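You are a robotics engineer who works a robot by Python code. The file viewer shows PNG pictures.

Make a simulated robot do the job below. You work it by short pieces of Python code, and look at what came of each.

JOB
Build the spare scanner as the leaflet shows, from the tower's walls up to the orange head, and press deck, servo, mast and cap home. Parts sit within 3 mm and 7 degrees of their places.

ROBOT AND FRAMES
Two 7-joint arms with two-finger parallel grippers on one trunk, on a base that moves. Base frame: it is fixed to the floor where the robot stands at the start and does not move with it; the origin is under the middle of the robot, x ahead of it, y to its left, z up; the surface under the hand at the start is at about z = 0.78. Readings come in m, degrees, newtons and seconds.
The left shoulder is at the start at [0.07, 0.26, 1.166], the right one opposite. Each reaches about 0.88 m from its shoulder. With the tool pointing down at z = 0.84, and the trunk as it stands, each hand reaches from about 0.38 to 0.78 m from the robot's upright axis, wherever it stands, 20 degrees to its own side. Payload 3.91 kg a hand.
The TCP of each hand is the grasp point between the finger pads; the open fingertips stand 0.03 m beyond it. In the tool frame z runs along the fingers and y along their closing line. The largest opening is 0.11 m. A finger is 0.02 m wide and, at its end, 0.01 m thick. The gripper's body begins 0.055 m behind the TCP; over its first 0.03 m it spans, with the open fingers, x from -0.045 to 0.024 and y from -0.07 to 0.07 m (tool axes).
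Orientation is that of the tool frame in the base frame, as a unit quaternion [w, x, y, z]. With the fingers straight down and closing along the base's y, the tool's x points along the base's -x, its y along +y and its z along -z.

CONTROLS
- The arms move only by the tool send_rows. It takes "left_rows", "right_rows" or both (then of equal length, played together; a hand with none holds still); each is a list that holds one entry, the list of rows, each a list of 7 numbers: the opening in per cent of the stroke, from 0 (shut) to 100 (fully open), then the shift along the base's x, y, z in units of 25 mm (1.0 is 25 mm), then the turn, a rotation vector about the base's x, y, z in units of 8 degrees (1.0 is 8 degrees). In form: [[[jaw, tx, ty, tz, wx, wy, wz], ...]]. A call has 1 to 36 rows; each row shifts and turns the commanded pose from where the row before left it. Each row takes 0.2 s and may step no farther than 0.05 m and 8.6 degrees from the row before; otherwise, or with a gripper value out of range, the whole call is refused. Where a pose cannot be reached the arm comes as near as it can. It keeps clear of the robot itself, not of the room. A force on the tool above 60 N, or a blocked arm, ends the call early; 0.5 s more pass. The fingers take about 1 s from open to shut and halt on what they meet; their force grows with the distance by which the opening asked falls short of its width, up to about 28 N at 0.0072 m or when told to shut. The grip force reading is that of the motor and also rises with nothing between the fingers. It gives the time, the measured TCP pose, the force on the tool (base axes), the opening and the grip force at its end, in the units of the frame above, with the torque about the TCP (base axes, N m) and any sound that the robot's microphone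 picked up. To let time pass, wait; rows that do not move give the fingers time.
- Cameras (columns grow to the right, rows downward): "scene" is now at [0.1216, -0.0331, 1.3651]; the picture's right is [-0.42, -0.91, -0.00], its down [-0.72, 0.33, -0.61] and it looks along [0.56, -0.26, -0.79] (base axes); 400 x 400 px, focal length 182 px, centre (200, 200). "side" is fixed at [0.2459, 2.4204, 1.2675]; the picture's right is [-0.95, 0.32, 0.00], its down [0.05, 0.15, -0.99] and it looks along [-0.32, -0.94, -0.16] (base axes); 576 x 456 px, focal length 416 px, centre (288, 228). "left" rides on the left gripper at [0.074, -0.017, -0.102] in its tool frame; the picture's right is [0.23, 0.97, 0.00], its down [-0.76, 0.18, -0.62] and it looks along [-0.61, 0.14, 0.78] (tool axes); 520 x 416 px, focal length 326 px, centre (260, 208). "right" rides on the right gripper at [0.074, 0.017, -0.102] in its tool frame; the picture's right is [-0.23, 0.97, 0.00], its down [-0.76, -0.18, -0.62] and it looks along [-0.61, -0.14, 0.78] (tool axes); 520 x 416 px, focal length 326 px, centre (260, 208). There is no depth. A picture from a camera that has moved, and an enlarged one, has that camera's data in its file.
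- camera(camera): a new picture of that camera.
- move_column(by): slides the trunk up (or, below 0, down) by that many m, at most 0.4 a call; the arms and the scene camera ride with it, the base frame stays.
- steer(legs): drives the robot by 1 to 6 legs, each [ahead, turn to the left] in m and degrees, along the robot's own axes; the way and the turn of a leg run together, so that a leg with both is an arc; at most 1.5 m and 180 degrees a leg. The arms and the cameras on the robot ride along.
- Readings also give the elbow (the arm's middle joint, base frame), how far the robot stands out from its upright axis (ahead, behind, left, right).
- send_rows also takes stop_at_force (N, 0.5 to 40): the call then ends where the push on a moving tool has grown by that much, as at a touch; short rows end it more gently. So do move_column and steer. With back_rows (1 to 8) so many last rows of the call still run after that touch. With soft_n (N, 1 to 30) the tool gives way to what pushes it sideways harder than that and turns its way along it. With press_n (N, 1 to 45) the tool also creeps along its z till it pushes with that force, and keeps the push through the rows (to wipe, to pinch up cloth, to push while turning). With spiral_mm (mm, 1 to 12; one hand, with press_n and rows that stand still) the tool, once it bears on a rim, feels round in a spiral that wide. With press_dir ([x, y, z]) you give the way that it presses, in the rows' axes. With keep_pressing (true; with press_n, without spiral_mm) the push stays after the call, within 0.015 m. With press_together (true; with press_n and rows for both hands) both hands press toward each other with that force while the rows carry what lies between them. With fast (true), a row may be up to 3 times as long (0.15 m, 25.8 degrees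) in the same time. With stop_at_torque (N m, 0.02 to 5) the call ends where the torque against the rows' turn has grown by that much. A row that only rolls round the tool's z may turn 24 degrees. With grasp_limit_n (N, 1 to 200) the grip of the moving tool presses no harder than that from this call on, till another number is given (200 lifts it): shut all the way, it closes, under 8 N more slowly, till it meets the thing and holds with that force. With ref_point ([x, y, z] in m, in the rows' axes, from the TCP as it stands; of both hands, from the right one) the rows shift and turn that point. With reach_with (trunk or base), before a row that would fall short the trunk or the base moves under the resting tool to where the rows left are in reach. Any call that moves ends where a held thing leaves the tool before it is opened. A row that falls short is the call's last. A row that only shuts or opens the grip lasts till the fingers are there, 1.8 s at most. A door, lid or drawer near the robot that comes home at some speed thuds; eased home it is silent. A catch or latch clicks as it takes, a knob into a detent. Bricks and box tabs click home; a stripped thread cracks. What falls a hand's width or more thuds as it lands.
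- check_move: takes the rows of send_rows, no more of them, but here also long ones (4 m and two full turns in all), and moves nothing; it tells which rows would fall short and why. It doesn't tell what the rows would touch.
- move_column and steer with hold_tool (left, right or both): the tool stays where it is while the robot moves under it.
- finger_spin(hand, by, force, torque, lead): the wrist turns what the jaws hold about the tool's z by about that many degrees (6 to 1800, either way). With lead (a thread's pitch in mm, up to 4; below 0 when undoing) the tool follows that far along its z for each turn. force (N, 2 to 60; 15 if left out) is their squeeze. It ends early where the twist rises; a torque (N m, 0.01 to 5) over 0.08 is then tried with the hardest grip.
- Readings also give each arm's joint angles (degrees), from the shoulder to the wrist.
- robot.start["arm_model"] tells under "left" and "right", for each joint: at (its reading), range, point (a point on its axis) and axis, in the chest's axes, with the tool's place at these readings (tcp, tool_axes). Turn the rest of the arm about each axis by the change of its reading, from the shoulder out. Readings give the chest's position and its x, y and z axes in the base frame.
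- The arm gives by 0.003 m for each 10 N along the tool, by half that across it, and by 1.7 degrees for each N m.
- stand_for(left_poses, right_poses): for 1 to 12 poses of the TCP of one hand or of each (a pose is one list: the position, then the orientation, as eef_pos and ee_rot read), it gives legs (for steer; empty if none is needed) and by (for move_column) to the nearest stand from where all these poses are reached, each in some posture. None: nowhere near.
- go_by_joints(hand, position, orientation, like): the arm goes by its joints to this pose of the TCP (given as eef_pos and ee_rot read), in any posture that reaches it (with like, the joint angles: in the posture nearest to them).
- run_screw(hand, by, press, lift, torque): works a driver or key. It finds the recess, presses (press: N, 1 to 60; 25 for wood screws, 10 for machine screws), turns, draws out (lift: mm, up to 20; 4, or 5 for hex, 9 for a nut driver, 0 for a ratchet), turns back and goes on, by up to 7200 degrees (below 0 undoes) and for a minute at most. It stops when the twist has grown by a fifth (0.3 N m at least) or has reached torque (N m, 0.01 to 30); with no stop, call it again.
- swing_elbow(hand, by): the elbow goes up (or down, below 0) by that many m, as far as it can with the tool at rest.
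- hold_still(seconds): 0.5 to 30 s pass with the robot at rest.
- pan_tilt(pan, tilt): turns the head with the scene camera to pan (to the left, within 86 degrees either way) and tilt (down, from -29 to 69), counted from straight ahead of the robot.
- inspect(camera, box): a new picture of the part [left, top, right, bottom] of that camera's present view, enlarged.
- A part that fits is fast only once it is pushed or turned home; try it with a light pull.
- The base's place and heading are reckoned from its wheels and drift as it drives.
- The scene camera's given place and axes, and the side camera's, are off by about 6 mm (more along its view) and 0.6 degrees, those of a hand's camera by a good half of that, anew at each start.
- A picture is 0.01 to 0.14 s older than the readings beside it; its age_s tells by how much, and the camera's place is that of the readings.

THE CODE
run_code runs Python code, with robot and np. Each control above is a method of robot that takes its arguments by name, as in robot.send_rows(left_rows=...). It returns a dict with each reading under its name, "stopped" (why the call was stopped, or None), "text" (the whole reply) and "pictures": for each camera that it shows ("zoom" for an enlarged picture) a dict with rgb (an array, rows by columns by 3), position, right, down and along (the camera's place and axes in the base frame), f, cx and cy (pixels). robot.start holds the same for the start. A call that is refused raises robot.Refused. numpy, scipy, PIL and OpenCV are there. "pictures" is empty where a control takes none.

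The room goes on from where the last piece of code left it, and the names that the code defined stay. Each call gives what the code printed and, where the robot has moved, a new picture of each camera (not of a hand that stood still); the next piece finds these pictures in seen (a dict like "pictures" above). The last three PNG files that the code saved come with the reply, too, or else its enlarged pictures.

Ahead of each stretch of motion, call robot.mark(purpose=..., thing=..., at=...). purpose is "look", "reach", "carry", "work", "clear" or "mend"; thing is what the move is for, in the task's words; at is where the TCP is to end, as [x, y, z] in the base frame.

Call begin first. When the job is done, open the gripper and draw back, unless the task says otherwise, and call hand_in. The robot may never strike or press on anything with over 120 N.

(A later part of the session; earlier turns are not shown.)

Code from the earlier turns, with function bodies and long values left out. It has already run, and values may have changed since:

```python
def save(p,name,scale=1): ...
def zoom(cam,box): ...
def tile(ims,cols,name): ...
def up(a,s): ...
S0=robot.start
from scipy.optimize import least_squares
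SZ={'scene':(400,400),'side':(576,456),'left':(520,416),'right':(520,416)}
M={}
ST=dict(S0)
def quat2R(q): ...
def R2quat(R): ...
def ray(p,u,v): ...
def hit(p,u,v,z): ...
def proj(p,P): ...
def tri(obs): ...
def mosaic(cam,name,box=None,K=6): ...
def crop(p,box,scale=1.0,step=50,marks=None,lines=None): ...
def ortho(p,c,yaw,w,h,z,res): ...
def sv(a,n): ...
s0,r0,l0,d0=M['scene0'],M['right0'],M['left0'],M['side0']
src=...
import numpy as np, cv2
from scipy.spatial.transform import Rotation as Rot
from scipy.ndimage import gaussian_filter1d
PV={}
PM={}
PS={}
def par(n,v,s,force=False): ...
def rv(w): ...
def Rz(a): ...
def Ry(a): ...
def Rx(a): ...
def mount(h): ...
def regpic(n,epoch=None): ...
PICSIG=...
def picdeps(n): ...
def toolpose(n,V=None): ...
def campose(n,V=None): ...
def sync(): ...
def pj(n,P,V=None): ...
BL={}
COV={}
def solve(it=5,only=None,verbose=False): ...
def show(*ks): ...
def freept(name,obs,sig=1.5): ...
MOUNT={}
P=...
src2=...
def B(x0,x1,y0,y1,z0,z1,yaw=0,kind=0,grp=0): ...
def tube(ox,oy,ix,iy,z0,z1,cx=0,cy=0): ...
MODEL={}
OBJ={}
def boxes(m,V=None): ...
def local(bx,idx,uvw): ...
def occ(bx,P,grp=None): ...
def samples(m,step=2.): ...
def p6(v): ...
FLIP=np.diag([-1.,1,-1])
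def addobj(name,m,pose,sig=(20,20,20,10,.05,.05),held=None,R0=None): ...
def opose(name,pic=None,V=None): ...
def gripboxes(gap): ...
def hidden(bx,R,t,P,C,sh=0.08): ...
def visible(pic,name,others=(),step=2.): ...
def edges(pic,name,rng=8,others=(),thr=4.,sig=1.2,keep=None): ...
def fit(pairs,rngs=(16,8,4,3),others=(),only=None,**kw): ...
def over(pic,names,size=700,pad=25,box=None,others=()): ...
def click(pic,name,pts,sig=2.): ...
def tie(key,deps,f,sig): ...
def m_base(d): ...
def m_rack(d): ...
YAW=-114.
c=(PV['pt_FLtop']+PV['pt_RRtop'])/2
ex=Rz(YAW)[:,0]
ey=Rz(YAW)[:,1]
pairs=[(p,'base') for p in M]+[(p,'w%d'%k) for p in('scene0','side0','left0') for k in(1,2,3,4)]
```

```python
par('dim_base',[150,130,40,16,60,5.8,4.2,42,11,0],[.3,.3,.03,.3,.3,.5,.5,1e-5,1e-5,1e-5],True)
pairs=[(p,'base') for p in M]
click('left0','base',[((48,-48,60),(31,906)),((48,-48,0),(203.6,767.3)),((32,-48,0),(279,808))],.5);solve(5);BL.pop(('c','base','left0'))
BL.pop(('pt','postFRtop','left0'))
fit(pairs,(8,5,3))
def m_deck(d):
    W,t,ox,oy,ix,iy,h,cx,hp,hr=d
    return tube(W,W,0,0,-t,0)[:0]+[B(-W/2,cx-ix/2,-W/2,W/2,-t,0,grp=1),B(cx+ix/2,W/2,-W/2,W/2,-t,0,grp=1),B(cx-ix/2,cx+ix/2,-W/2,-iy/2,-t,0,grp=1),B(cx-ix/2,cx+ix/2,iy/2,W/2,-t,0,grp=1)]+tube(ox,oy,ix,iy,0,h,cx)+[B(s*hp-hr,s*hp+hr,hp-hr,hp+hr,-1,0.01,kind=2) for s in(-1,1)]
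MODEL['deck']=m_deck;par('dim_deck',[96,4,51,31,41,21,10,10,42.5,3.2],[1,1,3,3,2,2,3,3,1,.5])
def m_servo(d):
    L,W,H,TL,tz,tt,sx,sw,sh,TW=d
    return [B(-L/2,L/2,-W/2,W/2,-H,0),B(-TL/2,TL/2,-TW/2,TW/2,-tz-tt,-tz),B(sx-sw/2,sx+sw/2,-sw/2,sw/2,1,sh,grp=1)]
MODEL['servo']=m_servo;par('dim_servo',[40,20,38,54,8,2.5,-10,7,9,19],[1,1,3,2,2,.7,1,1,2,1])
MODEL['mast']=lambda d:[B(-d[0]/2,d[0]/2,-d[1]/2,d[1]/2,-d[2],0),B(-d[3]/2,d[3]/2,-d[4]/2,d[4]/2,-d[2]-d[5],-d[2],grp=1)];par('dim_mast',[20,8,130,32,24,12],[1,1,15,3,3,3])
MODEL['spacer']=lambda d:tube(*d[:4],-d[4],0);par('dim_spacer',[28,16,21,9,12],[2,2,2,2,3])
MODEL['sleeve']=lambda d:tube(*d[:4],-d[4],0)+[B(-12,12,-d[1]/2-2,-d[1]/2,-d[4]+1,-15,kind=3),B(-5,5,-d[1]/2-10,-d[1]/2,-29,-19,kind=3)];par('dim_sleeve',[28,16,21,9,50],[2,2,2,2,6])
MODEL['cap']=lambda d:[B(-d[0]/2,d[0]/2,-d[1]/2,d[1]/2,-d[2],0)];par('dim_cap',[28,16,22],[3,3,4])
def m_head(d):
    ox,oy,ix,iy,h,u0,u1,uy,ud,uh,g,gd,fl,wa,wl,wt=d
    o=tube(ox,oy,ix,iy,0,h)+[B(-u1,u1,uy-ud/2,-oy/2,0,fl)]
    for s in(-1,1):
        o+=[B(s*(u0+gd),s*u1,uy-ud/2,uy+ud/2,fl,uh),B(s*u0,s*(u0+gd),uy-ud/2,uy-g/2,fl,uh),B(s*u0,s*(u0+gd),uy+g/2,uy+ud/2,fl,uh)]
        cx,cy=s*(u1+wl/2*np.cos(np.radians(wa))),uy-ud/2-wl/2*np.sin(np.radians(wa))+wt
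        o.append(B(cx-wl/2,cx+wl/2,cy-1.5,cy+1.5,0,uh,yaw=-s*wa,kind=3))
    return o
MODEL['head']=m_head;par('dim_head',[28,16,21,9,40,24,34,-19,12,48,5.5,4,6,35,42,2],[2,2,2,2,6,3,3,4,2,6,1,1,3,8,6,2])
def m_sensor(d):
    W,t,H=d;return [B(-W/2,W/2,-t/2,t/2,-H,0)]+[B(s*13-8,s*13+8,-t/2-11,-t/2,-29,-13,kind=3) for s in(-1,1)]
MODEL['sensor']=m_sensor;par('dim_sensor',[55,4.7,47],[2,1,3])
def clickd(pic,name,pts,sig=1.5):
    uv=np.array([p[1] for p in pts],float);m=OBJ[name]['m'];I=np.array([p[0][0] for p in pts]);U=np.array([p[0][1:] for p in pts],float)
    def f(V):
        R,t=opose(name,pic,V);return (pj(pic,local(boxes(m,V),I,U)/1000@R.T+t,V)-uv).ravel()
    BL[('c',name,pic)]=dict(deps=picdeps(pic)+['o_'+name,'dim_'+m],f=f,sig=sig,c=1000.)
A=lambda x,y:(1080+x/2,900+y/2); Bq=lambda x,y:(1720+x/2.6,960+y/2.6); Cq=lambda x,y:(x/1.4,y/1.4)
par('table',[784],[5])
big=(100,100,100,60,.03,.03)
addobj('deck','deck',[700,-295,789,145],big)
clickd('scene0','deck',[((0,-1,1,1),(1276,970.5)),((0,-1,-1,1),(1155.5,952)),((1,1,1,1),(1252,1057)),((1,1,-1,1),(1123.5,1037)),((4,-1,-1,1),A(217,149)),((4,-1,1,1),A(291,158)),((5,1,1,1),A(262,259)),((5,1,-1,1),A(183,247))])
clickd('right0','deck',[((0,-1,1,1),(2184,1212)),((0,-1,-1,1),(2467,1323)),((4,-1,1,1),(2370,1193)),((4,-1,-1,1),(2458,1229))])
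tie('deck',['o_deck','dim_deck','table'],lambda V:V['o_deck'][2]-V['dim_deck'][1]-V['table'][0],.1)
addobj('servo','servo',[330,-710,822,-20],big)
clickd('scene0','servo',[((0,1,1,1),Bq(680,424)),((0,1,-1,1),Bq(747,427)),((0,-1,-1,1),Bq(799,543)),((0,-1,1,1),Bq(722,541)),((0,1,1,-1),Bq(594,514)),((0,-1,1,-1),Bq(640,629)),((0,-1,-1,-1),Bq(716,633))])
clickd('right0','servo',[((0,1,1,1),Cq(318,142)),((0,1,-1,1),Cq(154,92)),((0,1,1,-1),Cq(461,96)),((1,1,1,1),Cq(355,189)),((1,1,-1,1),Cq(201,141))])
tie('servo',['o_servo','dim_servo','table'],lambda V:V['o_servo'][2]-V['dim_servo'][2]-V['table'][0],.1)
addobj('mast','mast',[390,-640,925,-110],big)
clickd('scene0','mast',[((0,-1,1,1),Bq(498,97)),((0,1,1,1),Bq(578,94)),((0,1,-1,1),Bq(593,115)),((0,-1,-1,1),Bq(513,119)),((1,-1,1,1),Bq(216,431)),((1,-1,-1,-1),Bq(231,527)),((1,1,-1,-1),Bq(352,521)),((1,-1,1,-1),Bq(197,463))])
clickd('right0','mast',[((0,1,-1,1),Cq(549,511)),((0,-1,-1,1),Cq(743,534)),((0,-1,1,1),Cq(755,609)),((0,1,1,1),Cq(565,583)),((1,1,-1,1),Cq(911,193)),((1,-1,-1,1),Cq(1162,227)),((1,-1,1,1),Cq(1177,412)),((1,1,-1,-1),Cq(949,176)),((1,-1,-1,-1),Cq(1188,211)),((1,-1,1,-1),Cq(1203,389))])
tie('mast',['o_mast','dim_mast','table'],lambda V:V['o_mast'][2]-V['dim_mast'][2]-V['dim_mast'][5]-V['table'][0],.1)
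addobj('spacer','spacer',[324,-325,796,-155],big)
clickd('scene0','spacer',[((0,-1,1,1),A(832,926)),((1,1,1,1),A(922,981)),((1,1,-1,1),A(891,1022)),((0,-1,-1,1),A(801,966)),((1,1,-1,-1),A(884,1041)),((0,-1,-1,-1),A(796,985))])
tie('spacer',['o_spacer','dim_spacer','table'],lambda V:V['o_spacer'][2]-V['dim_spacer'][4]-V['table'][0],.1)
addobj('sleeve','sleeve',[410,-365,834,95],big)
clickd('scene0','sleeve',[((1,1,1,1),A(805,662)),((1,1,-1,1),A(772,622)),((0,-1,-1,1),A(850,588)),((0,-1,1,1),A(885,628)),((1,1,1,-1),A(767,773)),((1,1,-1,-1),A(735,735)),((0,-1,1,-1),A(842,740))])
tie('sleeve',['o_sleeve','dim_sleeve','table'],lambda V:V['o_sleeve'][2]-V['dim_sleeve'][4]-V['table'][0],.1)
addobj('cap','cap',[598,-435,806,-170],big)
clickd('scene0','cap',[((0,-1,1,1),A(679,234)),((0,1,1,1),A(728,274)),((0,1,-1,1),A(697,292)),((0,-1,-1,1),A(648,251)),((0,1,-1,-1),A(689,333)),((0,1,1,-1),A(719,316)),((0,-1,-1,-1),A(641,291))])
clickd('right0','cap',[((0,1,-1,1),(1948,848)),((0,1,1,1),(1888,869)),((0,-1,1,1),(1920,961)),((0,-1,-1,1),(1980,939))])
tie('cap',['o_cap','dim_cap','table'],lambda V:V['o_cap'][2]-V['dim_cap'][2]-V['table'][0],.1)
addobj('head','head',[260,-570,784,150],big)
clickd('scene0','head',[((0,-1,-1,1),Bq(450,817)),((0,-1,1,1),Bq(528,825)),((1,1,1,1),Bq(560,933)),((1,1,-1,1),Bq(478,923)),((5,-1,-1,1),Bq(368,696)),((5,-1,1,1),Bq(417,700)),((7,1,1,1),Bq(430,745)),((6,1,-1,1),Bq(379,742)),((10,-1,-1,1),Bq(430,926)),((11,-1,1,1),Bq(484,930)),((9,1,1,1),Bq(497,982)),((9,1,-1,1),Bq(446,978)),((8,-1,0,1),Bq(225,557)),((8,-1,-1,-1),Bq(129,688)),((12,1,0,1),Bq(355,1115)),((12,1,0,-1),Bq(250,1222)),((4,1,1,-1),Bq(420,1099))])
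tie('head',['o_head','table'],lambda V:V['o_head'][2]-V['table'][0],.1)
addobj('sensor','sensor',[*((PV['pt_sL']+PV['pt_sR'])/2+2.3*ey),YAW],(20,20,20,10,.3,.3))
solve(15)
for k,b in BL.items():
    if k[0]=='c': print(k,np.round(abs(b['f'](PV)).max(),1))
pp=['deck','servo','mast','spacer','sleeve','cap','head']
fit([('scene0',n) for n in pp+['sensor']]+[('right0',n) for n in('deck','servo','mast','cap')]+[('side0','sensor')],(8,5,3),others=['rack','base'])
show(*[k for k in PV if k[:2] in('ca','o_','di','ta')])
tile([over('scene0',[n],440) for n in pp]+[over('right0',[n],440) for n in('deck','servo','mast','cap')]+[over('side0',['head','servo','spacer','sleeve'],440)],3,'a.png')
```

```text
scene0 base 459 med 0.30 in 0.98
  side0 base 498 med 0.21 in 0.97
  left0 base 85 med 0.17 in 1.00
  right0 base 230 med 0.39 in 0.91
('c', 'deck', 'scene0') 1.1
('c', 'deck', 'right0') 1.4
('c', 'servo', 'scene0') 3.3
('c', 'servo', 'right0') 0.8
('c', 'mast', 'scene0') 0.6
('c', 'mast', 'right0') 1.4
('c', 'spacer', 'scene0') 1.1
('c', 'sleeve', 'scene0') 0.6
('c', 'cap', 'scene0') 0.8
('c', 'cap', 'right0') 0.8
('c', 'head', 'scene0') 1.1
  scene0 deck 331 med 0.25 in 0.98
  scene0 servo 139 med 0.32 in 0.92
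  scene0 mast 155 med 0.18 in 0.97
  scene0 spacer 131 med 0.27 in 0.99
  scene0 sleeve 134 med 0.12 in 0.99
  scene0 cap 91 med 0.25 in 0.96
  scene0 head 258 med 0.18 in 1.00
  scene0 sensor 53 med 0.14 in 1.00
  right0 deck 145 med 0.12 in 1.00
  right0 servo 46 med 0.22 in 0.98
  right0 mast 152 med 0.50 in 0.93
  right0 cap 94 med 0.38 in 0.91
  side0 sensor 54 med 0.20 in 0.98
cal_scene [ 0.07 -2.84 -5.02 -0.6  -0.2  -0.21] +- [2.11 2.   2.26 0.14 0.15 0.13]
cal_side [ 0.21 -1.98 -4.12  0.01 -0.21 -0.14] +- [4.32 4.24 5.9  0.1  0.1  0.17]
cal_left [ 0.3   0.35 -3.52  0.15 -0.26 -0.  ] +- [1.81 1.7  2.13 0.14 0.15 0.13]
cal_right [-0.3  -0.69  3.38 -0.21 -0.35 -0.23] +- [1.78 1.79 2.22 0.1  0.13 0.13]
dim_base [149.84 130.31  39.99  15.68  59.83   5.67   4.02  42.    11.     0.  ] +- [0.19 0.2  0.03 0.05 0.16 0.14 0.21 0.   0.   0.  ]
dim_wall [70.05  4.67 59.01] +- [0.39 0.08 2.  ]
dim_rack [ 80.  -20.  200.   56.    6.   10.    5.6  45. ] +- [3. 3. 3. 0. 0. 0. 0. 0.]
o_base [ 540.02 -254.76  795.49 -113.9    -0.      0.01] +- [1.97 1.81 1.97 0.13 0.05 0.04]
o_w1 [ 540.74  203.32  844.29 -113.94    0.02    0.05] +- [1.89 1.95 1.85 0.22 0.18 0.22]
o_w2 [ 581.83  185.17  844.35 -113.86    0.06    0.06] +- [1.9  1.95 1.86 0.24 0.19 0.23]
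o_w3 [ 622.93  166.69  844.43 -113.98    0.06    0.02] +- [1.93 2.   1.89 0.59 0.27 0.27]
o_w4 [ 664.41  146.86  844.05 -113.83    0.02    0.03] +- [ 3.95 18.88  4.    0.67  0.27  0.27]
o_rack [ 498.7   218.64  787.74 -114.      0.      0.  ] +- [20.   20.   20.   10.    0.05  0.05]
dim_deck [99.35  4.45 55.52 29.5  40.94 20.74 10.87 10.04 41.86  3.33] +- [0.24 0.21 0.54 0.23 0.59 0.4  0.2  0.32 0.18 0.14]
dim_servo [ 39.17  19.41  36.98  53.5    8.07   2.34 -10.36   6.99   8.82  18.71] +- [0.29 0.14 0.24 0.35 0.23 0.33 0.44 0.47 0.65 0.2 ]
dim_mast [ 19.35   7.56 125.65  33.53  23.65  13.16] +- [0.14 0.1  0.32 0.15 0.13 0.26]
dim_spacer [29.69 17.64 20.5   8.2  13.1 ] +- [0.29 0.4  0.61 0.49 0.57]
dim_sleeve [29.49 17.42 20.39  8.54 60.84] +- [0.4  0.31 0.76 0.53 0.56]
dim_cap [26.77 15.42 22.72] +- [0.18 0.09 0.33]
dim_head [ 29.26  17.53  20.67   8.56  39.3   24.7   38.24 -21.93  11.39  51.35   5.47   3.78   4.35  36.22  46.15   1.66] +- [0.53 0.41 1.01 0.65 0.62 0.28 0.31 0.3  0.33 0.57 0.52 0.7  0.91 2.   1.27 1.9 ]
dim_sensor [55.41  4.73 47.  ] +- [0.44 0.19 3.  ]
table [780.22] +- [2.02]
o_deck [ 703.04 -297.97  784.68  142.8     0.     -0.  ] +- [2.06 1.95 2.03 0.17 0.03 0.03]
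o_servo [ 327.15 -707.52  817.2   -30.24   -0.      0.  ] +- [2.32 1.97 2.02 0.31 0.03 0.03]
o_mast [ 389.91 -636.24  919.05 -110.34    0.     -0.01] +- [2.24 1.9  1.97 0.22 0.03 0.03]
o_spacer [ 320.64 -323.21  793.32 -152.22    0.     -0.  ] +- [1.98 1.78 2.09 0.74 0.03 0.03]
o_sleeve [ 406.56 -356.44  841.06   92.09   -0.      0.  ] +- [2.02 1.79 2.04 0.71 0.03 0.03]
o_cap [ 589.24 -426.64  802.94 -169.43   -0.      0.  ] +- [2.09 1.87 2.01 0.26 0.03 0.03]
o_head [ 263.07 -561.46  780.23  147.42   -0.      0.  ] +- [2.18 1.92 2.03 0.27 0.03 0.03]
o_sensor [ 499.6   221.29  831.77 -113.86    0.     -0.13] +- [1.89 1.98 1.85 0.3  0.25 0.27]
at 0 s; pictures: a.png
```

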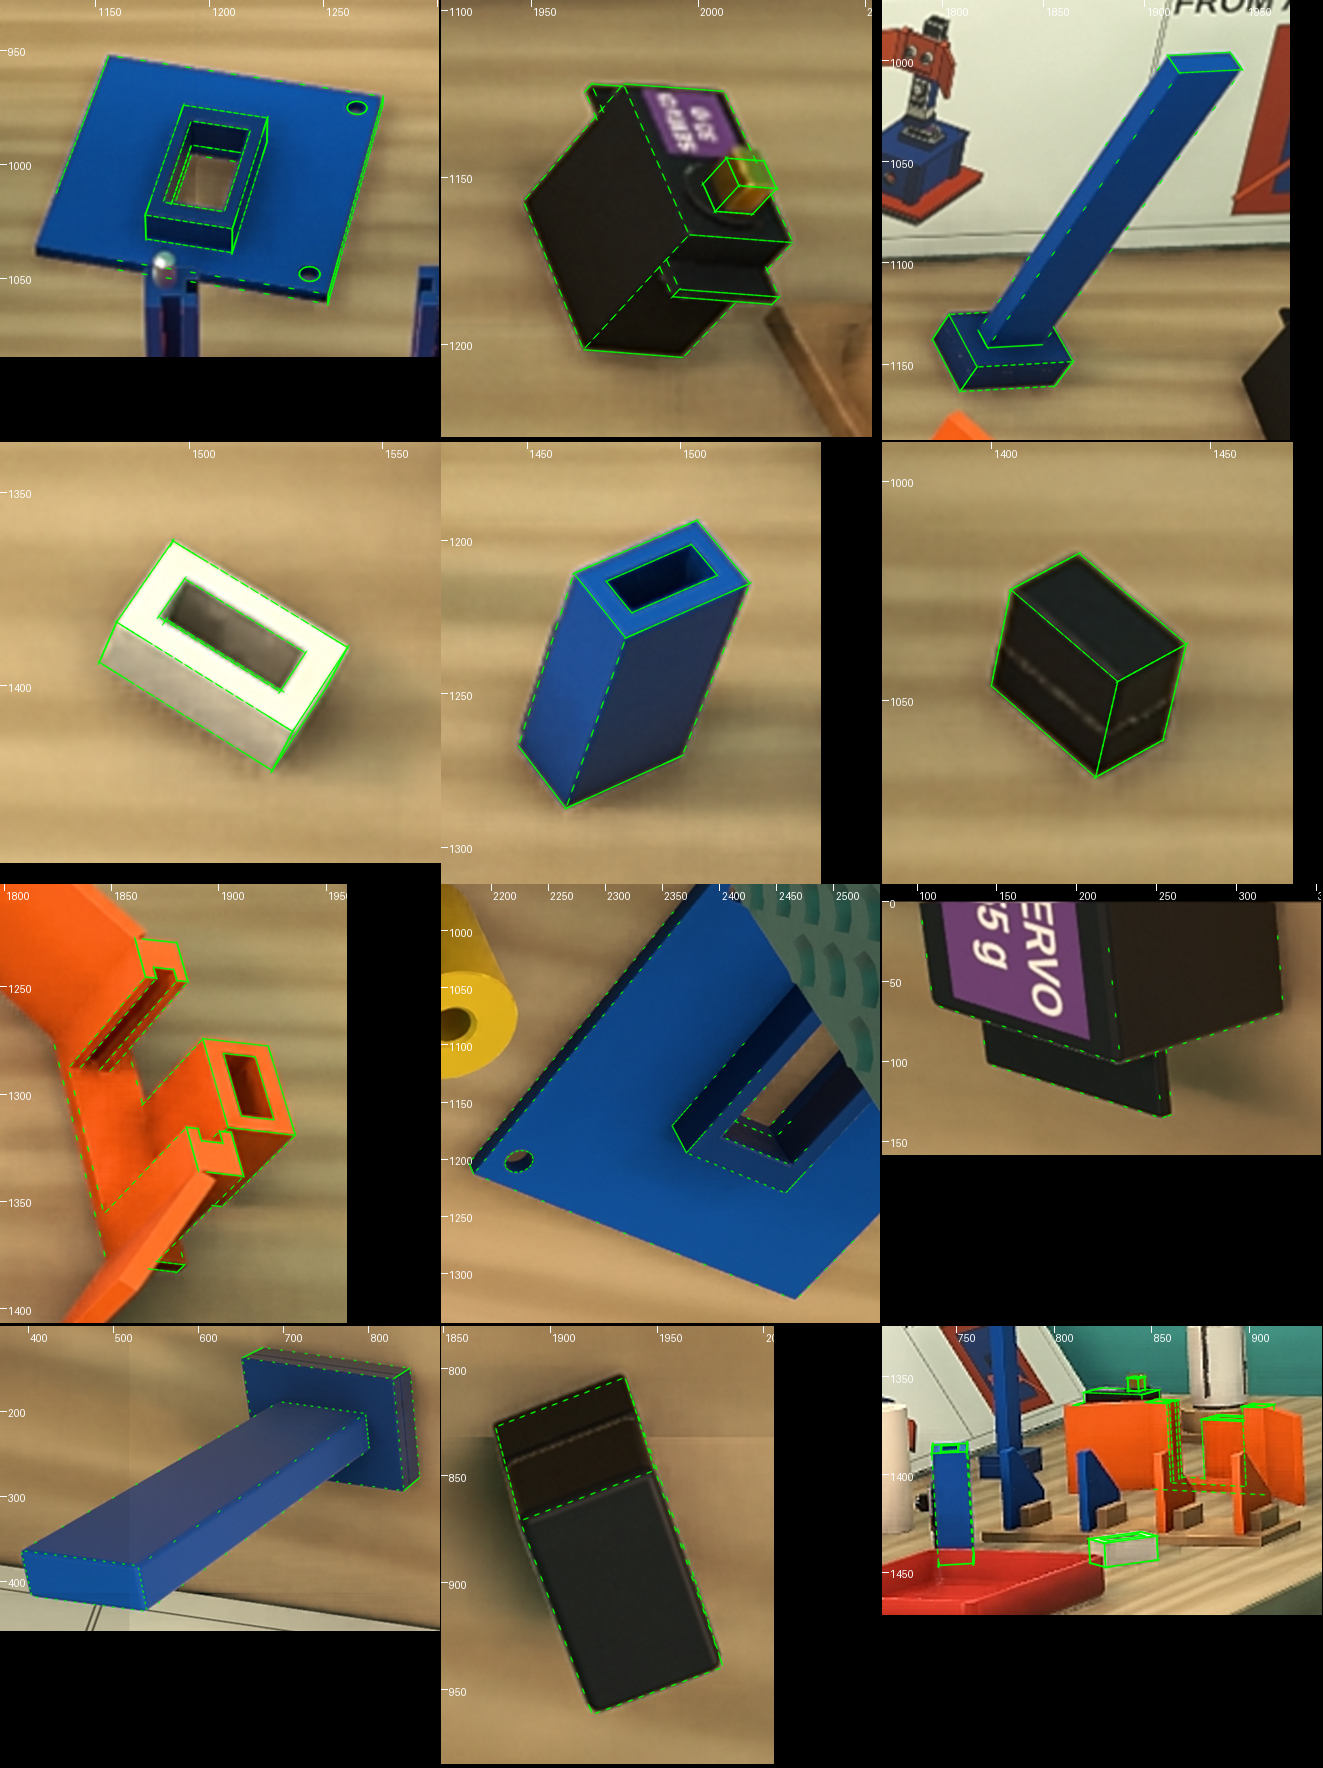

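```python
AM=S0['arm_model']
def fk(h,q,elbow=False):
    m=AM[h];R=np.eye(3);t=np.zeros(3);pts=[]
    for a,p,q0,qq in zip(m['axis'],m['point'],m['at'],q):
        a=np.array(a)/np.linalg.norm(a);p=np.array(p);pts.append(R@p+t);Q=rv(a*(qq-q0));t=t+R@(p-Q@p);R=R@Q
    out=(R@np.array(m['tool_axes']).T,R@np.array(m['tcp'])+t)
    return out+(pts,) if elbow else out
def ik(h,R,t,q0,w=2e-5):
    lo,hi=np.array(AM[h]['range']).T;mid=(lo+hi)/2
    def f(q):
        Rq,tq=fk(h,q);return np.r_[tq-t,0.3*Rot.from_matrix(Rq@R.T).as_rotvec(),2e-3*((q-mid)/(hi-lo)*2)**4]
    s=least_squares(f,np.clip(q0,lo+.1,hi-.1),bounds=(lo,hi),max_nfev=80)
    return s.x,np.linalg.norm(s.fun[:6]),np.minimum(s.x-lo,hi-s.x).min()
def TR(psi,tilt=0): return Rz(psi)@Ry(-tilt)@FLIP
LP=[('w1',[541,203,855],66),('w1',[541,203,855],-114),('w4',[664,148,855],66),('w4',[664,148,855],-114),('sens',[500,221,852],66),('sens',[500,221,852],-114),('rear',[577,-271,865],66),('rear',[577,-271,865],-114),('rightw',[524,-291,865],-24),('sensT',[520,-246,1095],66),('sensT',[520,-246,1095],-114),('deck',[695,-292,816],-37)]
RP=[('deck',[695,-292,816],-37),('deckT',[536,-264,892],66),('servo',[327,-707,838],-30),('servoT',[536,-264,902],-114),('mast',[390,-636,920],-110),('mast',[390,-636,920],70),('mastT',[540,-255,1020],-114),('spacer',[321,-323,813],28),('spacer',[321,-323,813],-62),('sleeve',[406,-356,860],-88),('sleeve',[406,-356,860],92),('top',[540,-255,1110],66),('top',[540,-255,1110],-114),('head',[263,-561,835],-33),('cap',[589,-427,820],11)]
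HD=-23.9
for fw in(0.11,):
  for h,L in(('left',LP),('right',RP)):
    ps=[]
    for n,p,psi in L:
        t=Rz(-HD)@np.array(p)/1000-[fw,0,0];R=TR(psi-HD)
        q0=np.array(AM['right']['at']) if h=='right' else np.array(AM['left']['at'])
        best=min([ik(h,R,t-[0,0,1.166],np.r_[q0[:6],j]) for j in(-120,0,120)],key=lambda r:r[1]*1000-r[2]/100)
        pose=[*map(float,t),*map(float,R2quat(R))];ps.append(pose)
        r=robot.stand_for(**{h+'_poses':[pose]})
        print(h,n,psi,np.round(t,3),np.round(best[0]),'%.4f %.0f'%best[1:],r['text'].replace('\n',' | ')[:100])
```

```text
left w1 66 [0.302 0.405 0.855] [ 107.   71. -125.  142.  -74.  -12. -113.] 0.0001 2 legs: [] | by: 0.0
left w1 -114 [0.302 0.405 0.855] [ 107.   71. -125.  142.  -74.  -12.   67.] 0.0001 2 legs: [] | by: 0.0
left w4 66 [0.437 0.404 0.855] [ 104.   58. -122.  115.  -69.   -1. -125.] 0.0000 15 legs: [] | by: 0.0
left w4 -114 [0.437 0.404 0.855] [ 104.   58. -121.  115.  -69.   -1.   55.] 0.0000 15 legs: [] | by: 0.0
left sens 66 [0.258 0.405 0.852] [ 120.   72. -147.  144.  -65.  -15. -116.] 0.0182 0 legs: [] | by: 0.1
left sens -114 [0.258 0.405 0.852] [ 120.   72. -147.  144.  -65.  -15.   64.] 0.0183 0 legs: [] | by: 0.1
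left rear 66 [ 0.527 -0.014  0.865] [ 100.   -6. -117.   79.  -64.   15.  -93.] 0.0000 17 legs: [] | by: 0.0
left rear -114 [ 0.527 -0.014  0.865] [ 100.   -6. -117.   79.  -64.   15.   87.] 0.0000 17 legs: [] | by: 0.0
left rightw -24 [ 0.487 -0.054  0.865] [ 107.  -14. -125.   85.  -52.   19. -170.] 0.0000 2 legs: [] | by: 0.0
left sensT 66 [ 0.465 -0.014  1.095] [ 132.   -3. -113.   95.  -61.   40.  -80.] 0.0000 20 legs: [] | by: 0.0
left sensT -114 [ 0.465 -0.014  1.095] [ 132.   -3. -112.   95.  -61.   40.  100.] 0.0000 20 legs: [] | by: 0.0
left deck -37 [0.644 0.015 0.816] [  89.  -18. -135.   31.  -62.   36.  136.] 0.0001 5 legs: [[0.0, -45.0], [0.1061, 0.0], [0.0, 45.0]] | by: 0.0
right deck -37 [0.644 0.015 0.816] [ -66.  147.   53.  113.  -37.    4. -172.] 0.2749 0 legs: [[0.15, 0.0]] | by: 0.0
right deckT 66 [ 0.487 -0.024  0.892] [-66. 147.  61. 124. -49.   6.  90.] 0.1706 0 legs: [] | by: 0.0
right servo -30 [ 0.475 -0.514  0.838] [-60. 130.  18.  97. -41.  14. 137.] 0.0000 6 legs: [] | by: 0.0
right servoT -114 [ 0.487 -0.024  0.902] [-66. 147.  63. 124. -50.   6. -90.] 0.1673 0 legs: [] | by: 0.0
right mast -110 [ 0.504 -0.423  0.92 ] [ -54.  137.   29.  103.  -52.   17. -132.] 0.0000 10 legs: [] | by: 0.0
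right mast 70 [ 0.504 -0.423  0.92 ] [-54. 136.  30. 103. -53.  17.  48.] 0.0000 11 legs: [] | by: 0.0
right mastT -114 [ 0.487 -0.014  1.02 ] [-66. 147.  81. 122. -64.  16. -86.] 0.1520 0 legs: [] | by: 0.0
right spacer 28 [ 0.314 -0.165  0.813] [-66. 147.  39. 143. -40. -14. 131.] 0.0981 0 legs: [] | by: 0.0
right spacer -62 [ 0.314 -0.165  0.813] [ -66.  147.   39.  143.  -40.  -14. -139.] 0.0981 0 legs: [] | by: 0.2
right sleeve -88 [ 0.405 -0.161  0.86 ] [ -66.  147.   51.  132.  -50.   -2. -114.] 0.0737 0 legs: [] | by: 0.0
right sleeve 92 [ 0.405 -0.161  0.86 ] [-66. 147.  51. 132. -50.  -2.  66.] 0.0738 0 legs: [] | by: 0.0
right top 66 [ 0.487 -0.014  1.11 ] [-61. 147.  89. 119. -70.  24.  95.] 0.1527 0 legs: [] | by: 0.0
right top -114 [ 0.487 -0.014  1.11 ] [-61. 147.  89. 119. -70.  24. -85.] 0.1526 0 legs: [] | by: 0.0
right head -33 [ 0.358 -0.406  0.835] [-57. 129.  18. 130. -42.  -9. 161.] 0.0000 9 legs: [] | by: 0.0
right cap 11 [ 0.601 -0.152  0.82 ] [-66. 147.  44. 108. -40.   7. 127.] 0.1488 0 legs: [] | by: -0.1
at 0 s; pictures: scene, side
```

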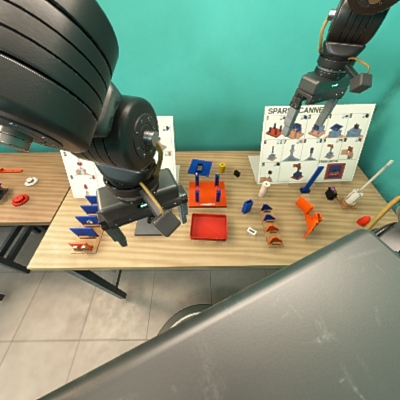

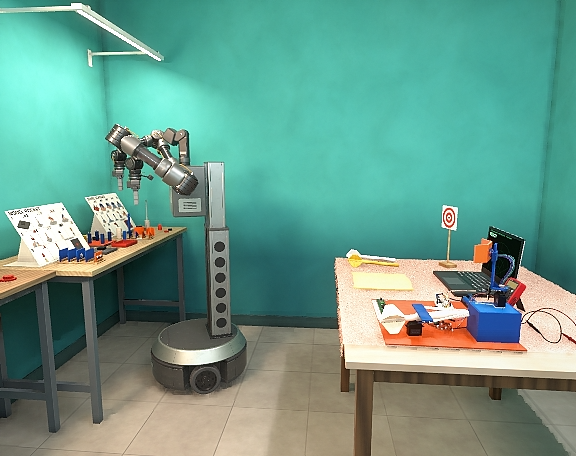

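```python
sv(crop(d0,[0,1100,1000,1650],1.4),'a.png')
sv(crop(s0,[300,580,2400,1300],0.68,100),'b.png')
def tab(P): q=Rz(113.9)@np.asarray(P);return np.round(q,3)
for (ah,tn) in((0.135,-27),):
  th=np.radians(tn);o=np.array([ah*np.sin(th)/th,ah*(1-np.cos(th))/th,0])
  for h,L in(('left',LP+[('leftw',[556,-218,865],156),('rightw',[524,-291,865],156)]),('right',RP)):
    for n,p,psi in L:
        t=Rz(-tn)@(np.array(p)/1000-o);R=TR(psi-tn);s=''
        for zc in(1.1,1.166,1.25):
            best=min([ik(h,R,t-[0,0,zc],np.r_[110,20,-120,100,-60,15,j]) for j in(-120,0,120)],key=lambda r:r[1]*1000-r[2]/100)
            s+=' | %s %.3f %.0f'%(np.round(best[0]).astype(int),*best[1:])
        print(h,n,psi,np.round(t,3),s)
```

```text
left w1 66 [0.26  0.395 0.855]  | [ 137   71 -147  144  -71    3 -111] 0.043 0 | [ 119   69 -147  144  -63  -15 -111] 0.022 0 | [  77   72 -114  139  -68  -30 -115] 0.000 5
left w1 -114 [0.26  0.395 0.855]  | [ 137   71 -147  144  -71    3   69] 0.043 0 | [ 119   69 -147  144  -63  -15   69] 0.022 0 | [  77   72 -114  139  -68  -30   65] 0.000 5
left w4 66 [0.394 0.402 0.855]  | [ 120   61 -128  128  -73    5 -114] 0.000 11 | [ 105   62 -122  124  -70   -5 -117] 0.000 14 | [  85   61 -114  116  -66  -14 -124] 0.000 18
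left w4 -114 [0.394 0.402 0.855]  | [ 120   61 -128  128  -73    5   66] 0.000 11 | [ 105   62 -122  125  -70   -5   63] 0.000 14 | [  85   61 -113  116  -66  -14   56] 0.000 18
left sens 66 [0.215 0.393 0.852]  | [ 138   79 -147  144  -77    5 -117] 0.074 0 | [ 117   77 -147  144  -65  -16 -117] 0.049 0 | [  86   72 -133  144  -58  -38 -115] 0.001 0
left sens -114 [0.215 0.393 0.852]  | [ 138   79 -147  144  -77    5   63] 0.074 0 | [ 117   77 -147  144  -65  -16   63] 0.049 0 | [  86   72 -134  144  -58  -38   65] 0.001 0
left rear 66 [ 0.507 -0.011  0.865]  | [ 110   -5 -116   89  -63   21  -83] 0.000 18 | [ 101   -5 -116   85  -64   13  -86] 0.000 18 | [  89   -6 -116   77  -65    4  -92] 0.000 17
left rear -114 [ 0.507 -0.011  0.865]  | [ 110   -5 -116   88  -63   21   97] 0.000 18 | [ 101   -5 -116   85  -64   13   94] 0.000 18 | [  89   -6 -116   77  -65    4   87] 0.000 17
left rightw -24 [ 0.469 -0.053  0.865]  | [ 115  -12 -120   92  -54   23 -163] 0.000 9 | [ 105  -13 -121   89  -56   16 -165] 0.000 7 | [  94  -14 -125   82  -55    9 -170] 0.000 2
left sensT 66 [ 0.445 -0.014  1.095]  | [ 141   -3 -112   93  -61   49  -78] 0.000 20 | [ 133   -2 -111   99  -60   39  -73] 0.000 21 | [ 123   -3 -111  103  -60   27  -70] 0.000 20
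left sensT -114 [ 0.445 -0.014  1.095]  | [ 141   -3 -111   93  -62   49  102] 0.000 20 | [ 133   -2 -110   99  -61   39  107] 0.000 21 | [ 122   -3 -111  103  -61   27  110] 0.000 20
left deck -37 [0.622 0.024 0.816]  | [  98   -9 -120   51  -70   25  143] 0.000 14 | [  89  -11 -118   43  -70   19  137] 0.000 12 | [  79  -17 -129   27  -62   25  134] 0.000 6
left leftw 156 [0.464 0.027 0.865]  | [ 112    2 -115  104  -61   16   15] 0.000 23 | [ 103    1 -116  101  -62    8   12] 0.000 22 | [  90    0 -117   94  -63   -2    6] 0.000 21
left rightw 156 [ 0.469 -0.053  0.865]  | [ 110  -10 -113   91  -63   20   14] 0.000 13 | [ 101  -10 -114   87  -64   12   11] 0.000 13 | [  88  -11 -115   79  -66    3    4] 0.000 12
right deck -37 [0.622 0.024 0.816]  | [  96  -19 -123   36  -72   31  159] 0.000 4 | [  88  -22 -130   29  -67   32  158] 0.000 1 | [ 56 -18 -19  26 -42 -81  77] 0.000 5
right deckT 66 [ 0.467 -0.023  0.892]  | [ 115    1 -114  103  -61   19   99] 0.000 23 | [ 106    1 -116  101  -62   11   97] 0.000 22 | [  94    0 -117   95  -63    2   92] 0.000 21
right servo -30 [ 0.482 -0.513  0.838]  | [ 114   61 -127   95  -73   10  124] 0.000 11 | [  99   62 -118   91  -70    4  122] 0.000 14 | [  81   60 -107   83  -64   -2  117] 0.000 20
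right servoT -114 [ 0.467 -0.023  0.902]  | [ 117    1 -114  104  -61   21  -81] 0.000 23 | [ 108    1 -116  102  -62   12  -83] 0.000 22 | [  96    0 -117   96  -63    3  -87] 0.000 21
right mast -110 [ 0.506 -0.421  0.92 ]  | [ 126   49 -132  101  -72   20 -140] 0.000 12 | [ 115   51 -127  101  -70   12 -140] 0.000 14 | [ 100   52 -121   97  -66    3 -143] 0.000 18
right mast 70 [ 0.506 -0.421  0.92 ]  | [ 125   49 -131  101  -73   19   40] 0.000 11 | [ 114   51 -126  101  -71   12   40] 0.000 13 | [  99   52 -119   97  -67    3   37] 0.000 17
right mastT -114 [ 0.467 -0.013  1.02 ]  | [ 132    1 -113   99  -61   38  -83] 0.000 23 | [ 123    1 -113  102  -61   28  -81] 0.000 23 | [ 112    0 -115  102  -61   17  -81] 0.000 23
right spacer 28 [ 0.303 -0.173  0.813]  | [ 122    1 -147  144  -29  -14  151] 0.012 0 | [  96   14 -127  142  -61  -23  155] 0.000 2 | [  80   18 -124  130  -66  -31  143] 0.000 14
right spacer -62 [ 0.303 -0.173  0.813]  | [ 122    1 -147  144  -29  -14 -119] 0.013 0 | [  95   15 -126  142  -63  -23 -115] 0.000 2 | [  80   18 -125  130  -65  -31 -127] 0.000 14
right sleeve -88 [ 0.393 -0.164  0.86 ]  | [ 114   22 -117  132  -62    5 -103] 0.000 12 | [ 103   21 -119  129  -63   -5 -105] 0.000 15 | [  90   21 -120  121  -64  -15 -113] 0.000 20
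right sleeve 92 [ 0.393 -0.164  0.86 ]  | [ 114   22 -117  132  -62    5   77] 0.000 12 | [ 103   21 -119  129  -63   -5   75] 0.000 15 | [  90   21 -120  121  -64  -15   67] 0.000 20
right top 66 [ 0.467 -0.013  1.11 ]  | [ 142   -1 -115   91  -62   52   90] 0.000 22 | [ 134    1 -113   97  -61   41   95] 0.000 23 | [ 124    1 -113  102  -61   29   99] 0.000 23
right top -114 [ 0.467 -0.013  1.11 ]  | [ 142   -1 -116   91  -62   52  -90] 0.000 22 | [ 134    1 -113   97  -61   41  -85] 0.000 23 | [ 124    1 -113  102  -61   29  -81] 0.000 23
right head -33 [ 0.359 -0.412  0.835]  | [ 118   67 -127  134  -74    0  159] 0.000 10 | [ 100   67 -120  129  -71  -10  155] 0.000 13 | [  77   66 -108  119  -66  -19  147] 0.000 18
right cap 11 [ 0.589 -0.144  0.82 ]  | [ 103   12 -120   81  -65   17  121] 0.000 19 | [  94   12 -117   76  -65   10  118] 0.000 19 | [  82   10 -113   65  -64    3  109] 0.000 20
at 0 s; pictures: a.png, b.png
```

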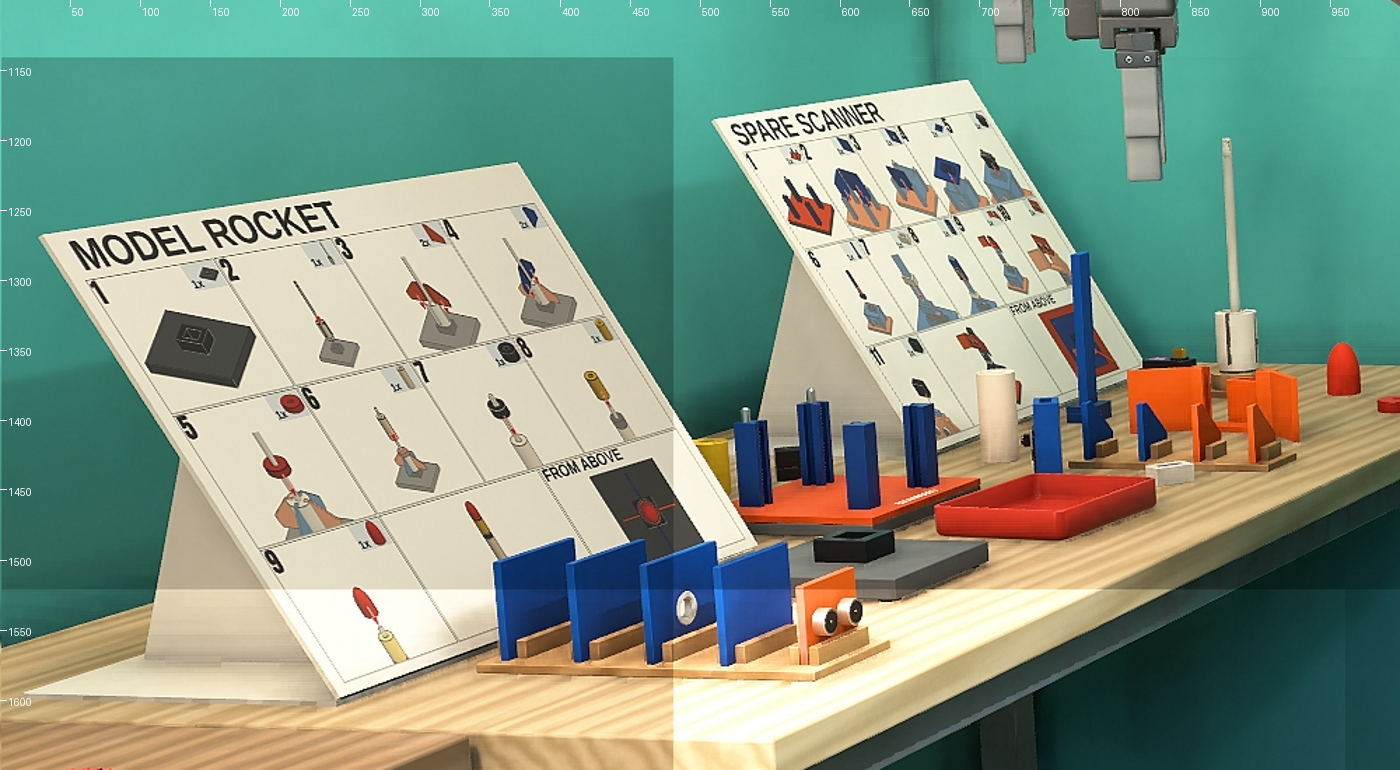

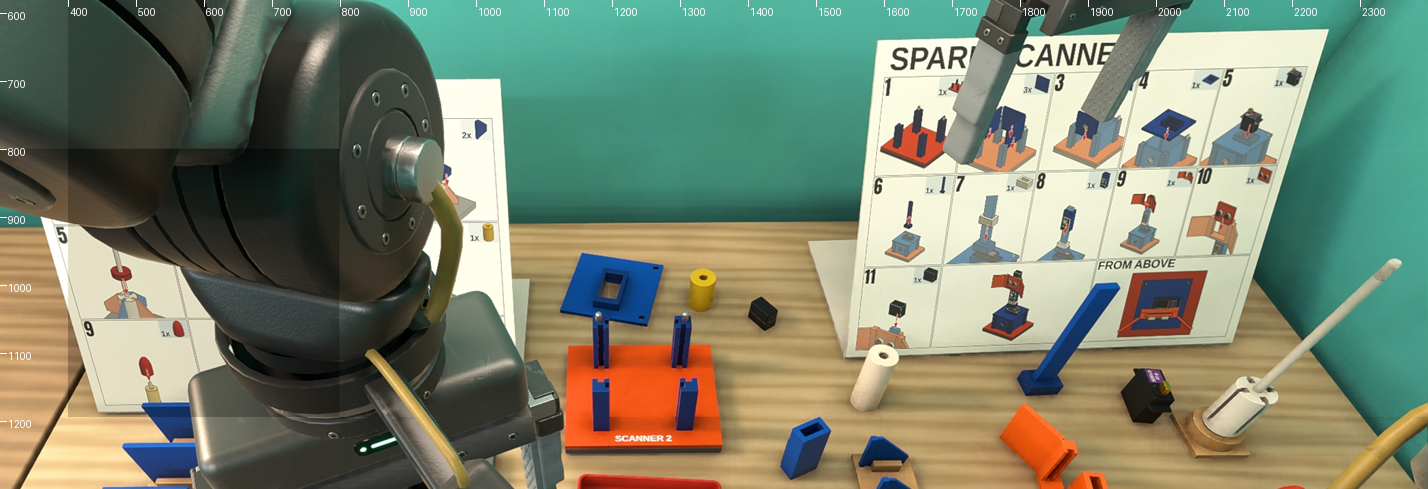

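```python
D_=lambda x,y:(d0,x/1.4,1100+y/1.4); S_=lambda x,y:(s0,300+x/.68,580+y/.68)
OBS={}
for n,a,b in[('L1_TR',D_(517,163),S_(500,79)),('L1_BL',D_(338,700),S_(99,411)),('L2_TL',D_(712,119),S_(877,41)),('L2_TR',D_(968,80),S_(1329,29)),('rod',D_(1226,138),S_(1396,261)),('white',D_(995,371),S_(883,354))]:
    X,e=tri([a,b]);OBS[n]=X;print(n,X,tab(X),e)
for n,b in[('L2_BL',S_(846,357)),('L2_BR',S_(1232,342)),('rodbase',S_(1211,432)),('wallfoot',S_(700,222)),('right edge',S_(1330,370)),('standR',S_(529,280)),('standL',S_(808,241))]:
    X=hit(*b,0.78);OBS[n]=X;print(n,X,tab(X))
X=hit(l0,490/.55,678/.55,0.781);OBS['L1_BR']=X;print(tab(X))
for n in OBJ: print(n,tab(PV['o_'+n][:3]/1000))
print('yel',tab(PV['pt_yel']/1000))
key=[('left',[541,203,855],-114,1.25),('left',[500,221,852],-114,1.3),('left',[577,-271,865],-114,1.25),('left',[524,-291,865],156,1.25),('right',[695,-292,812],-37,1.1),('right',[327,-707,838],-30,1.15),('right',[321,-323,813],-62,1.25)]
for ah in(0.12,0.15):
  for tn in(-16,-20,-24):
    th=np.radians(tn);o=np.array([ah*np.sin(th)/th,ah*(1-np.cos(th))/th,0]);s=''
    for h,p,psi,zc in key:
        t=Rz(-tn)@(np.array(p)/1000-o);R=TR(psi-tn)
        best=min([ik(h,R,t-[0,0,zc],np.r_[110,20,-120,100,-60,15,j]) for j in(-120,120)],key=lambda r:r[1]*1000-r[2]/100)
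        s+=' | %.3f m%.0f j2 %.0f j4 %.0f'%(*best[1:],best[0][1],best[0][3])
    print(ah,tn,s)
```

```text
L1_TR [ 0.719  -0.1996  1.044 ] [-0.109  0.738  1.044] [array([-0.3, -0.4]), array([0.2, 0.7])]
L1_BL [0.7513 0.2453 0.7837] [-0.529  0.588  0.784] [array([-1. , -0.8]), array([0.6, 1.3])]
L2_TL [ 0.6422 -0.5313  1.0445] [0.226 0.802 1.044] [array([0.4, 0.5]), array([-0.1, -1. ])]
L2_TR [ 0.4868 -0.9202  1.045 ] [0.644 0.818 1.045] [array([-0.2, -0.2]), array([0. , 0.4])]
rod [ 0.2717 -0.7393  1.0031] [0.566 0.548 1.003] [array([-0.2, -0.1]), array([0.2, 0.4])]
white [ 0.4481 -0.4613  0.8507] [0.24  0.597 0.851] [array([-0.6, -0.3]), array([0.4, 1.1])]
L2_BL [ 0.5064 -0.4814  0.78  ] [0.235 0.658 0.78 ]
L2_BR [ 0.3516 -0.8754  0.78  ] [0.658 0.676 0.78 ]
rodbase [ 0.2748 -0.7507  0.78  ] [0.575 0.555 0.78 ]
wallfoot [ 0.7713 -0.4483  0.78  ] [0.097 0.887 0.78 ]
right edge [ 0.2807 -0.934   0.78  ] [0.74  0.635 0.78 ]
standR [ 0.7596 -0.2157  0.78  ] [-0.111  0.782  0.78 ]
standL [ 0.6844 -0.551   0.78  ] [0.226 0.849 0.78 ]
[-0.109  0.59   0.781]
base [0.014 0.597 0.795]
w1 [-0.405  0.412  0.844]
w2 [-0.405  0.457  0.844]
w3 [-0.405  0.502  0.844]
w4 [-0.403  0.548  0.844]
rack [-0.402  0.367  0.788]
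deck [-0.012  0.763  0.785]
servo [0.514 0.586 0.817]
mast [0.424 0.614 0.919]
spacer [0.166 0.424 0.793]
sleeve [0.161 0.516 0.841]
cap [0.151 0.712 0.803]
head [0.407 0.468 0.78 ]
sensor [-0.405  0.367  0.832]
yel [0.086 0.739 0.819]
0.12 -16  | 0.000 m14 j2 52 j4 130 | 0.000 m15 j2 55 j4 129 | 0.002 m0 j2 -23 j4 42 | 0.011 m0 j2 -23 j4 52 | 0.000 m4 j2 3 j4 59 | 0.000 m8 j2 80 j4 94 | 0.000 m8 j2 31 j4 136
0.12 -20  | 0.000 m11 j2 59 j4 133 | 0.000 m13 j2 62 j4 131 | 0.000 m6 j2 -17 j4 59 | 0.000 m2 j2 -21 j4 63 | 0.000 m10 j2 -5 j4 48 | 0.000 m11 j2 72 j4 93 | 0.000 m11 j2 27 j4 133
0.12 -24  | 0.000 m9 j2 66 j4 135 | 0.000 m11 j2 68 j4 133 | 0.000 m12 j2 -11 j4 68 | 0.000 m8 j2 -15 j4 71 | 0.000 m7 j2 -16 j4 35 | 0.000 m13 j2 65 j4 91 | 0.000 m14 j2 22 j4 130
0.15 -16  | 0.000 m8 j2 52 j4 136 | 0.000 m10 j2 55 j4 134 | 0.000 m0 j2 -23 j4 58 | 0.009 m0 j2 -23 j4 59 | 0.000 m1 j2 3 j4 78 | 0.000 m5 j2 85 j4 99 | 0.000 m4 j2 29 j4 140
0.15 -20  | 0.000 m6 j2 59 j4 138 | 0.000 m9 j2 62 j4 135 | 0.000 m7 j2 -16 j4 67 | 0.000 m2 j2 -21 j4 69 | 0.000 m1 j2 0 j4 63 | 0.000 m9 j2 77 j4 98 | 0.000 m6 j2 25 j4 138
0.15 -24  | 0.000 m4 j2 66 j4 140 | 0.000 m7 j2 69 j4 137 | 0.000 m13 j2 -10 j4 75 | 0.000 m8 j2 -15 j4 77 | 0.000 m6 j2 -8 j4 53 | 0.000 m11 j2 70 j4 97 | 0.000 m9 j2 21 j4 135
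at 0 s; pictures: none, as the robot has not moved
```

```python
LOG=[]
def upd(r,h=None,quiet=False):
    for k,v in r.items():
        if k!='pictures': ST[k]=v
    LOG.append({k:v for k,v in r.items() if k!='pictures'})
    if quiet: return r
    skip=('elbow','stands out','chest axes','trunk travel','robot x','head pan')
    o='right' if h=='left' else 'left' if h=='right' else '##'
    print(' | '.join(l for l in r['text'].split('\n') if not l.startswith(o+'_') and not any(s in l[:22] for s in skip)).replace(str(h)+'_',''))
    return r
robot.mark(purpose='reach',thing='first wall of the tower',at=[0.541,0.203,0.855])
r=upd(robot.steer(legs=[[0.13,-25]]));print(r['robot x, y, heading'])
r=upd(robot.move_column(by=0.08))
r=upd(robot.pan_tilt(pan=0,tilt=56));print(r['text'])
def snap(cam,name,box=None):
    p=mosaic(cam,name,box)
    if box is not None: p['box']=[max(0,box[0]),max(0,box[1]),min(SZ[cam][0],box[2]),min(SZ[cam][1],box[3])]
    regpic(name);sync();return p
snap('scene','scene1',[0,60,400,330]);snap('left','left1',[0,0,520,300]);snap('right','right1',[0,0,520,300])
```

```text
t: 2.3 | left_eef_pos: [0.4035, -0.1789, 1.0738] | left_ee_rot: [0.0, 0.213, 0.977, 0.0] | left_contact_force: [0.4, 0.6, 0.0] | left_ft_torque: [0.01, -0.02, 0.0] | left_finger_gap: 0.1098 | left_finger_force: 0.0 | left_joint angles: [126.8, -2.4, -89.6, 121.7, -67.5, 30.0, -139.6] | right_eef_pos: [0.3084, -0.6326, 1.1211] | right_ee_rot: [0.0, 0.215, 0.977, 0.0] | right_contact_force: [-0.2, -0.1, -0.7] | right_ft_torque: [-0.02, -0.02, 0.01] | right_finger_gap: 0.11 | right_finger_force: 0.1 | right_joint angles: [-16.3, 134.5, 18.0, 109.8, -69.1, 37.9, 130.9] | chest position: [0.1262, -0.0266, 1.1653]
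[0.1287, -0.0253, -24.7]
t: 3.9 | left_eef_pos: [0.4036, -0.1801, 1.1528] | left_ee_rot: [0.001, 0.214, 0.977, 0.001] | left_contact_force: [-0.2, -0.5, -0.1] | left_ft_torque: [0.01, -0.03, 0.03] | left_finger_gap: 0.1098 | left_finger_force: 0.1 | left_joint angles: [126.8, -2.5, -89.6, 121.6, -67.6, 30.0, -139.7] | right_eef_pos: [0.3064, -0.6349, 1.1999] | right_ee_rot: [0.0, 0.215, 0.977, 0.001] | right_contact_force: [-0.7, 0.0, -1.3] | right_ft_torque: [0.01, -0.02, 0.02] | right_finger_gap: 0.11 | right_finger_force: 0.2 | right_joint angles: [-16.4, 134.5, 18.0, 109.8, -69.1, 37.8, 130.8] | chest position: [0.125, -0.0279, 1.2469]
t: 5.2 | left_eef_pos: [0.4046, -0.1793, 1.153] | left_ee_rot: [0.0, 0.214, 0.977, 0.0] | left_contact_force: [-0.4, -0.2, -0.4] | left_ft_torque: [-0.03, -0.01, -0.03] | left_finger_gap: 0.1098 | left_finger_force: 0.1 | left_joint angles: [126.8, -2.4, -89.6, 121.6, -67.6, 30.0, -139.7] | right_eef_pos: [0.3079, -0.6335, 1.2018] | right_ee_rot: [0.0, 0.215, 0.977, 0.0] | right_contact_force: [0.3, 0.6, 0.2] | right_ft_torque: [0.0, -0.03, 0.03] | right_finger_gap: 0.11 | right_finger_force: 0.1 | right_joint angles: [-16.3, 134.5, 18.0, 109.7, -69.2, 37.9, 130.8] | chest position: [0.1247, -0.0275, 1.247]
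t: 5.2
left_eef_pos: [0.4046, -0.1793, 1.153]
left_ee_rot: [0.0, 0.214, 0.977, 0.0]
left_contact_force: [-0.4, -0.2, -0.4]
left_ft_torque: [-0.03, -0.01, -0.03]
left_finger_gap: 0.1098
left_finger_force: 0.1
left_joint angles: [126.8, -2.4, -89.6, 121.6, -67.6, 30.0, -139.7]
left_elbow: [0.5514, 0.0091, 1.4736]
right_eef_pos: [0.3079, -0.6335, 1.2018]
right_ee_rot: [0.0, 0.215, 0.977, 0.0]
right_contact_force: [0.3, 0.6, 0.2]
right_ft_torque: [0.0, -0.03, 0.03]
right_finger_gap: 0.11
right_finger_force: 0.1
right_joint angles: [-16.3, 134.5, 18.0, 109.7, -69.2, 37.9, 130.8]
right_elbow: [0.0643, -0.5735, 1.5008]
trunk travel left (down, up): [-0.756, 0.184]
robot x, y, heading: [0.1287, -0.0253, -24.7]
stands out: [0.474, 0.284, 0.323, 0.606]
chest position: [0.1247, -0.0275, 1.247]
chest axes: [[0.9077, -0.4196, -0.0002], [0.4196, 0.9077, 0.0003], [0.0, -0.0003, 1.0]]
head pan, tilt: [0.0, 56.1]
at 5 s; pictures: scene, right, left, side, 321_zoom.png, 322_zoom.png, 323_zoom.png
```

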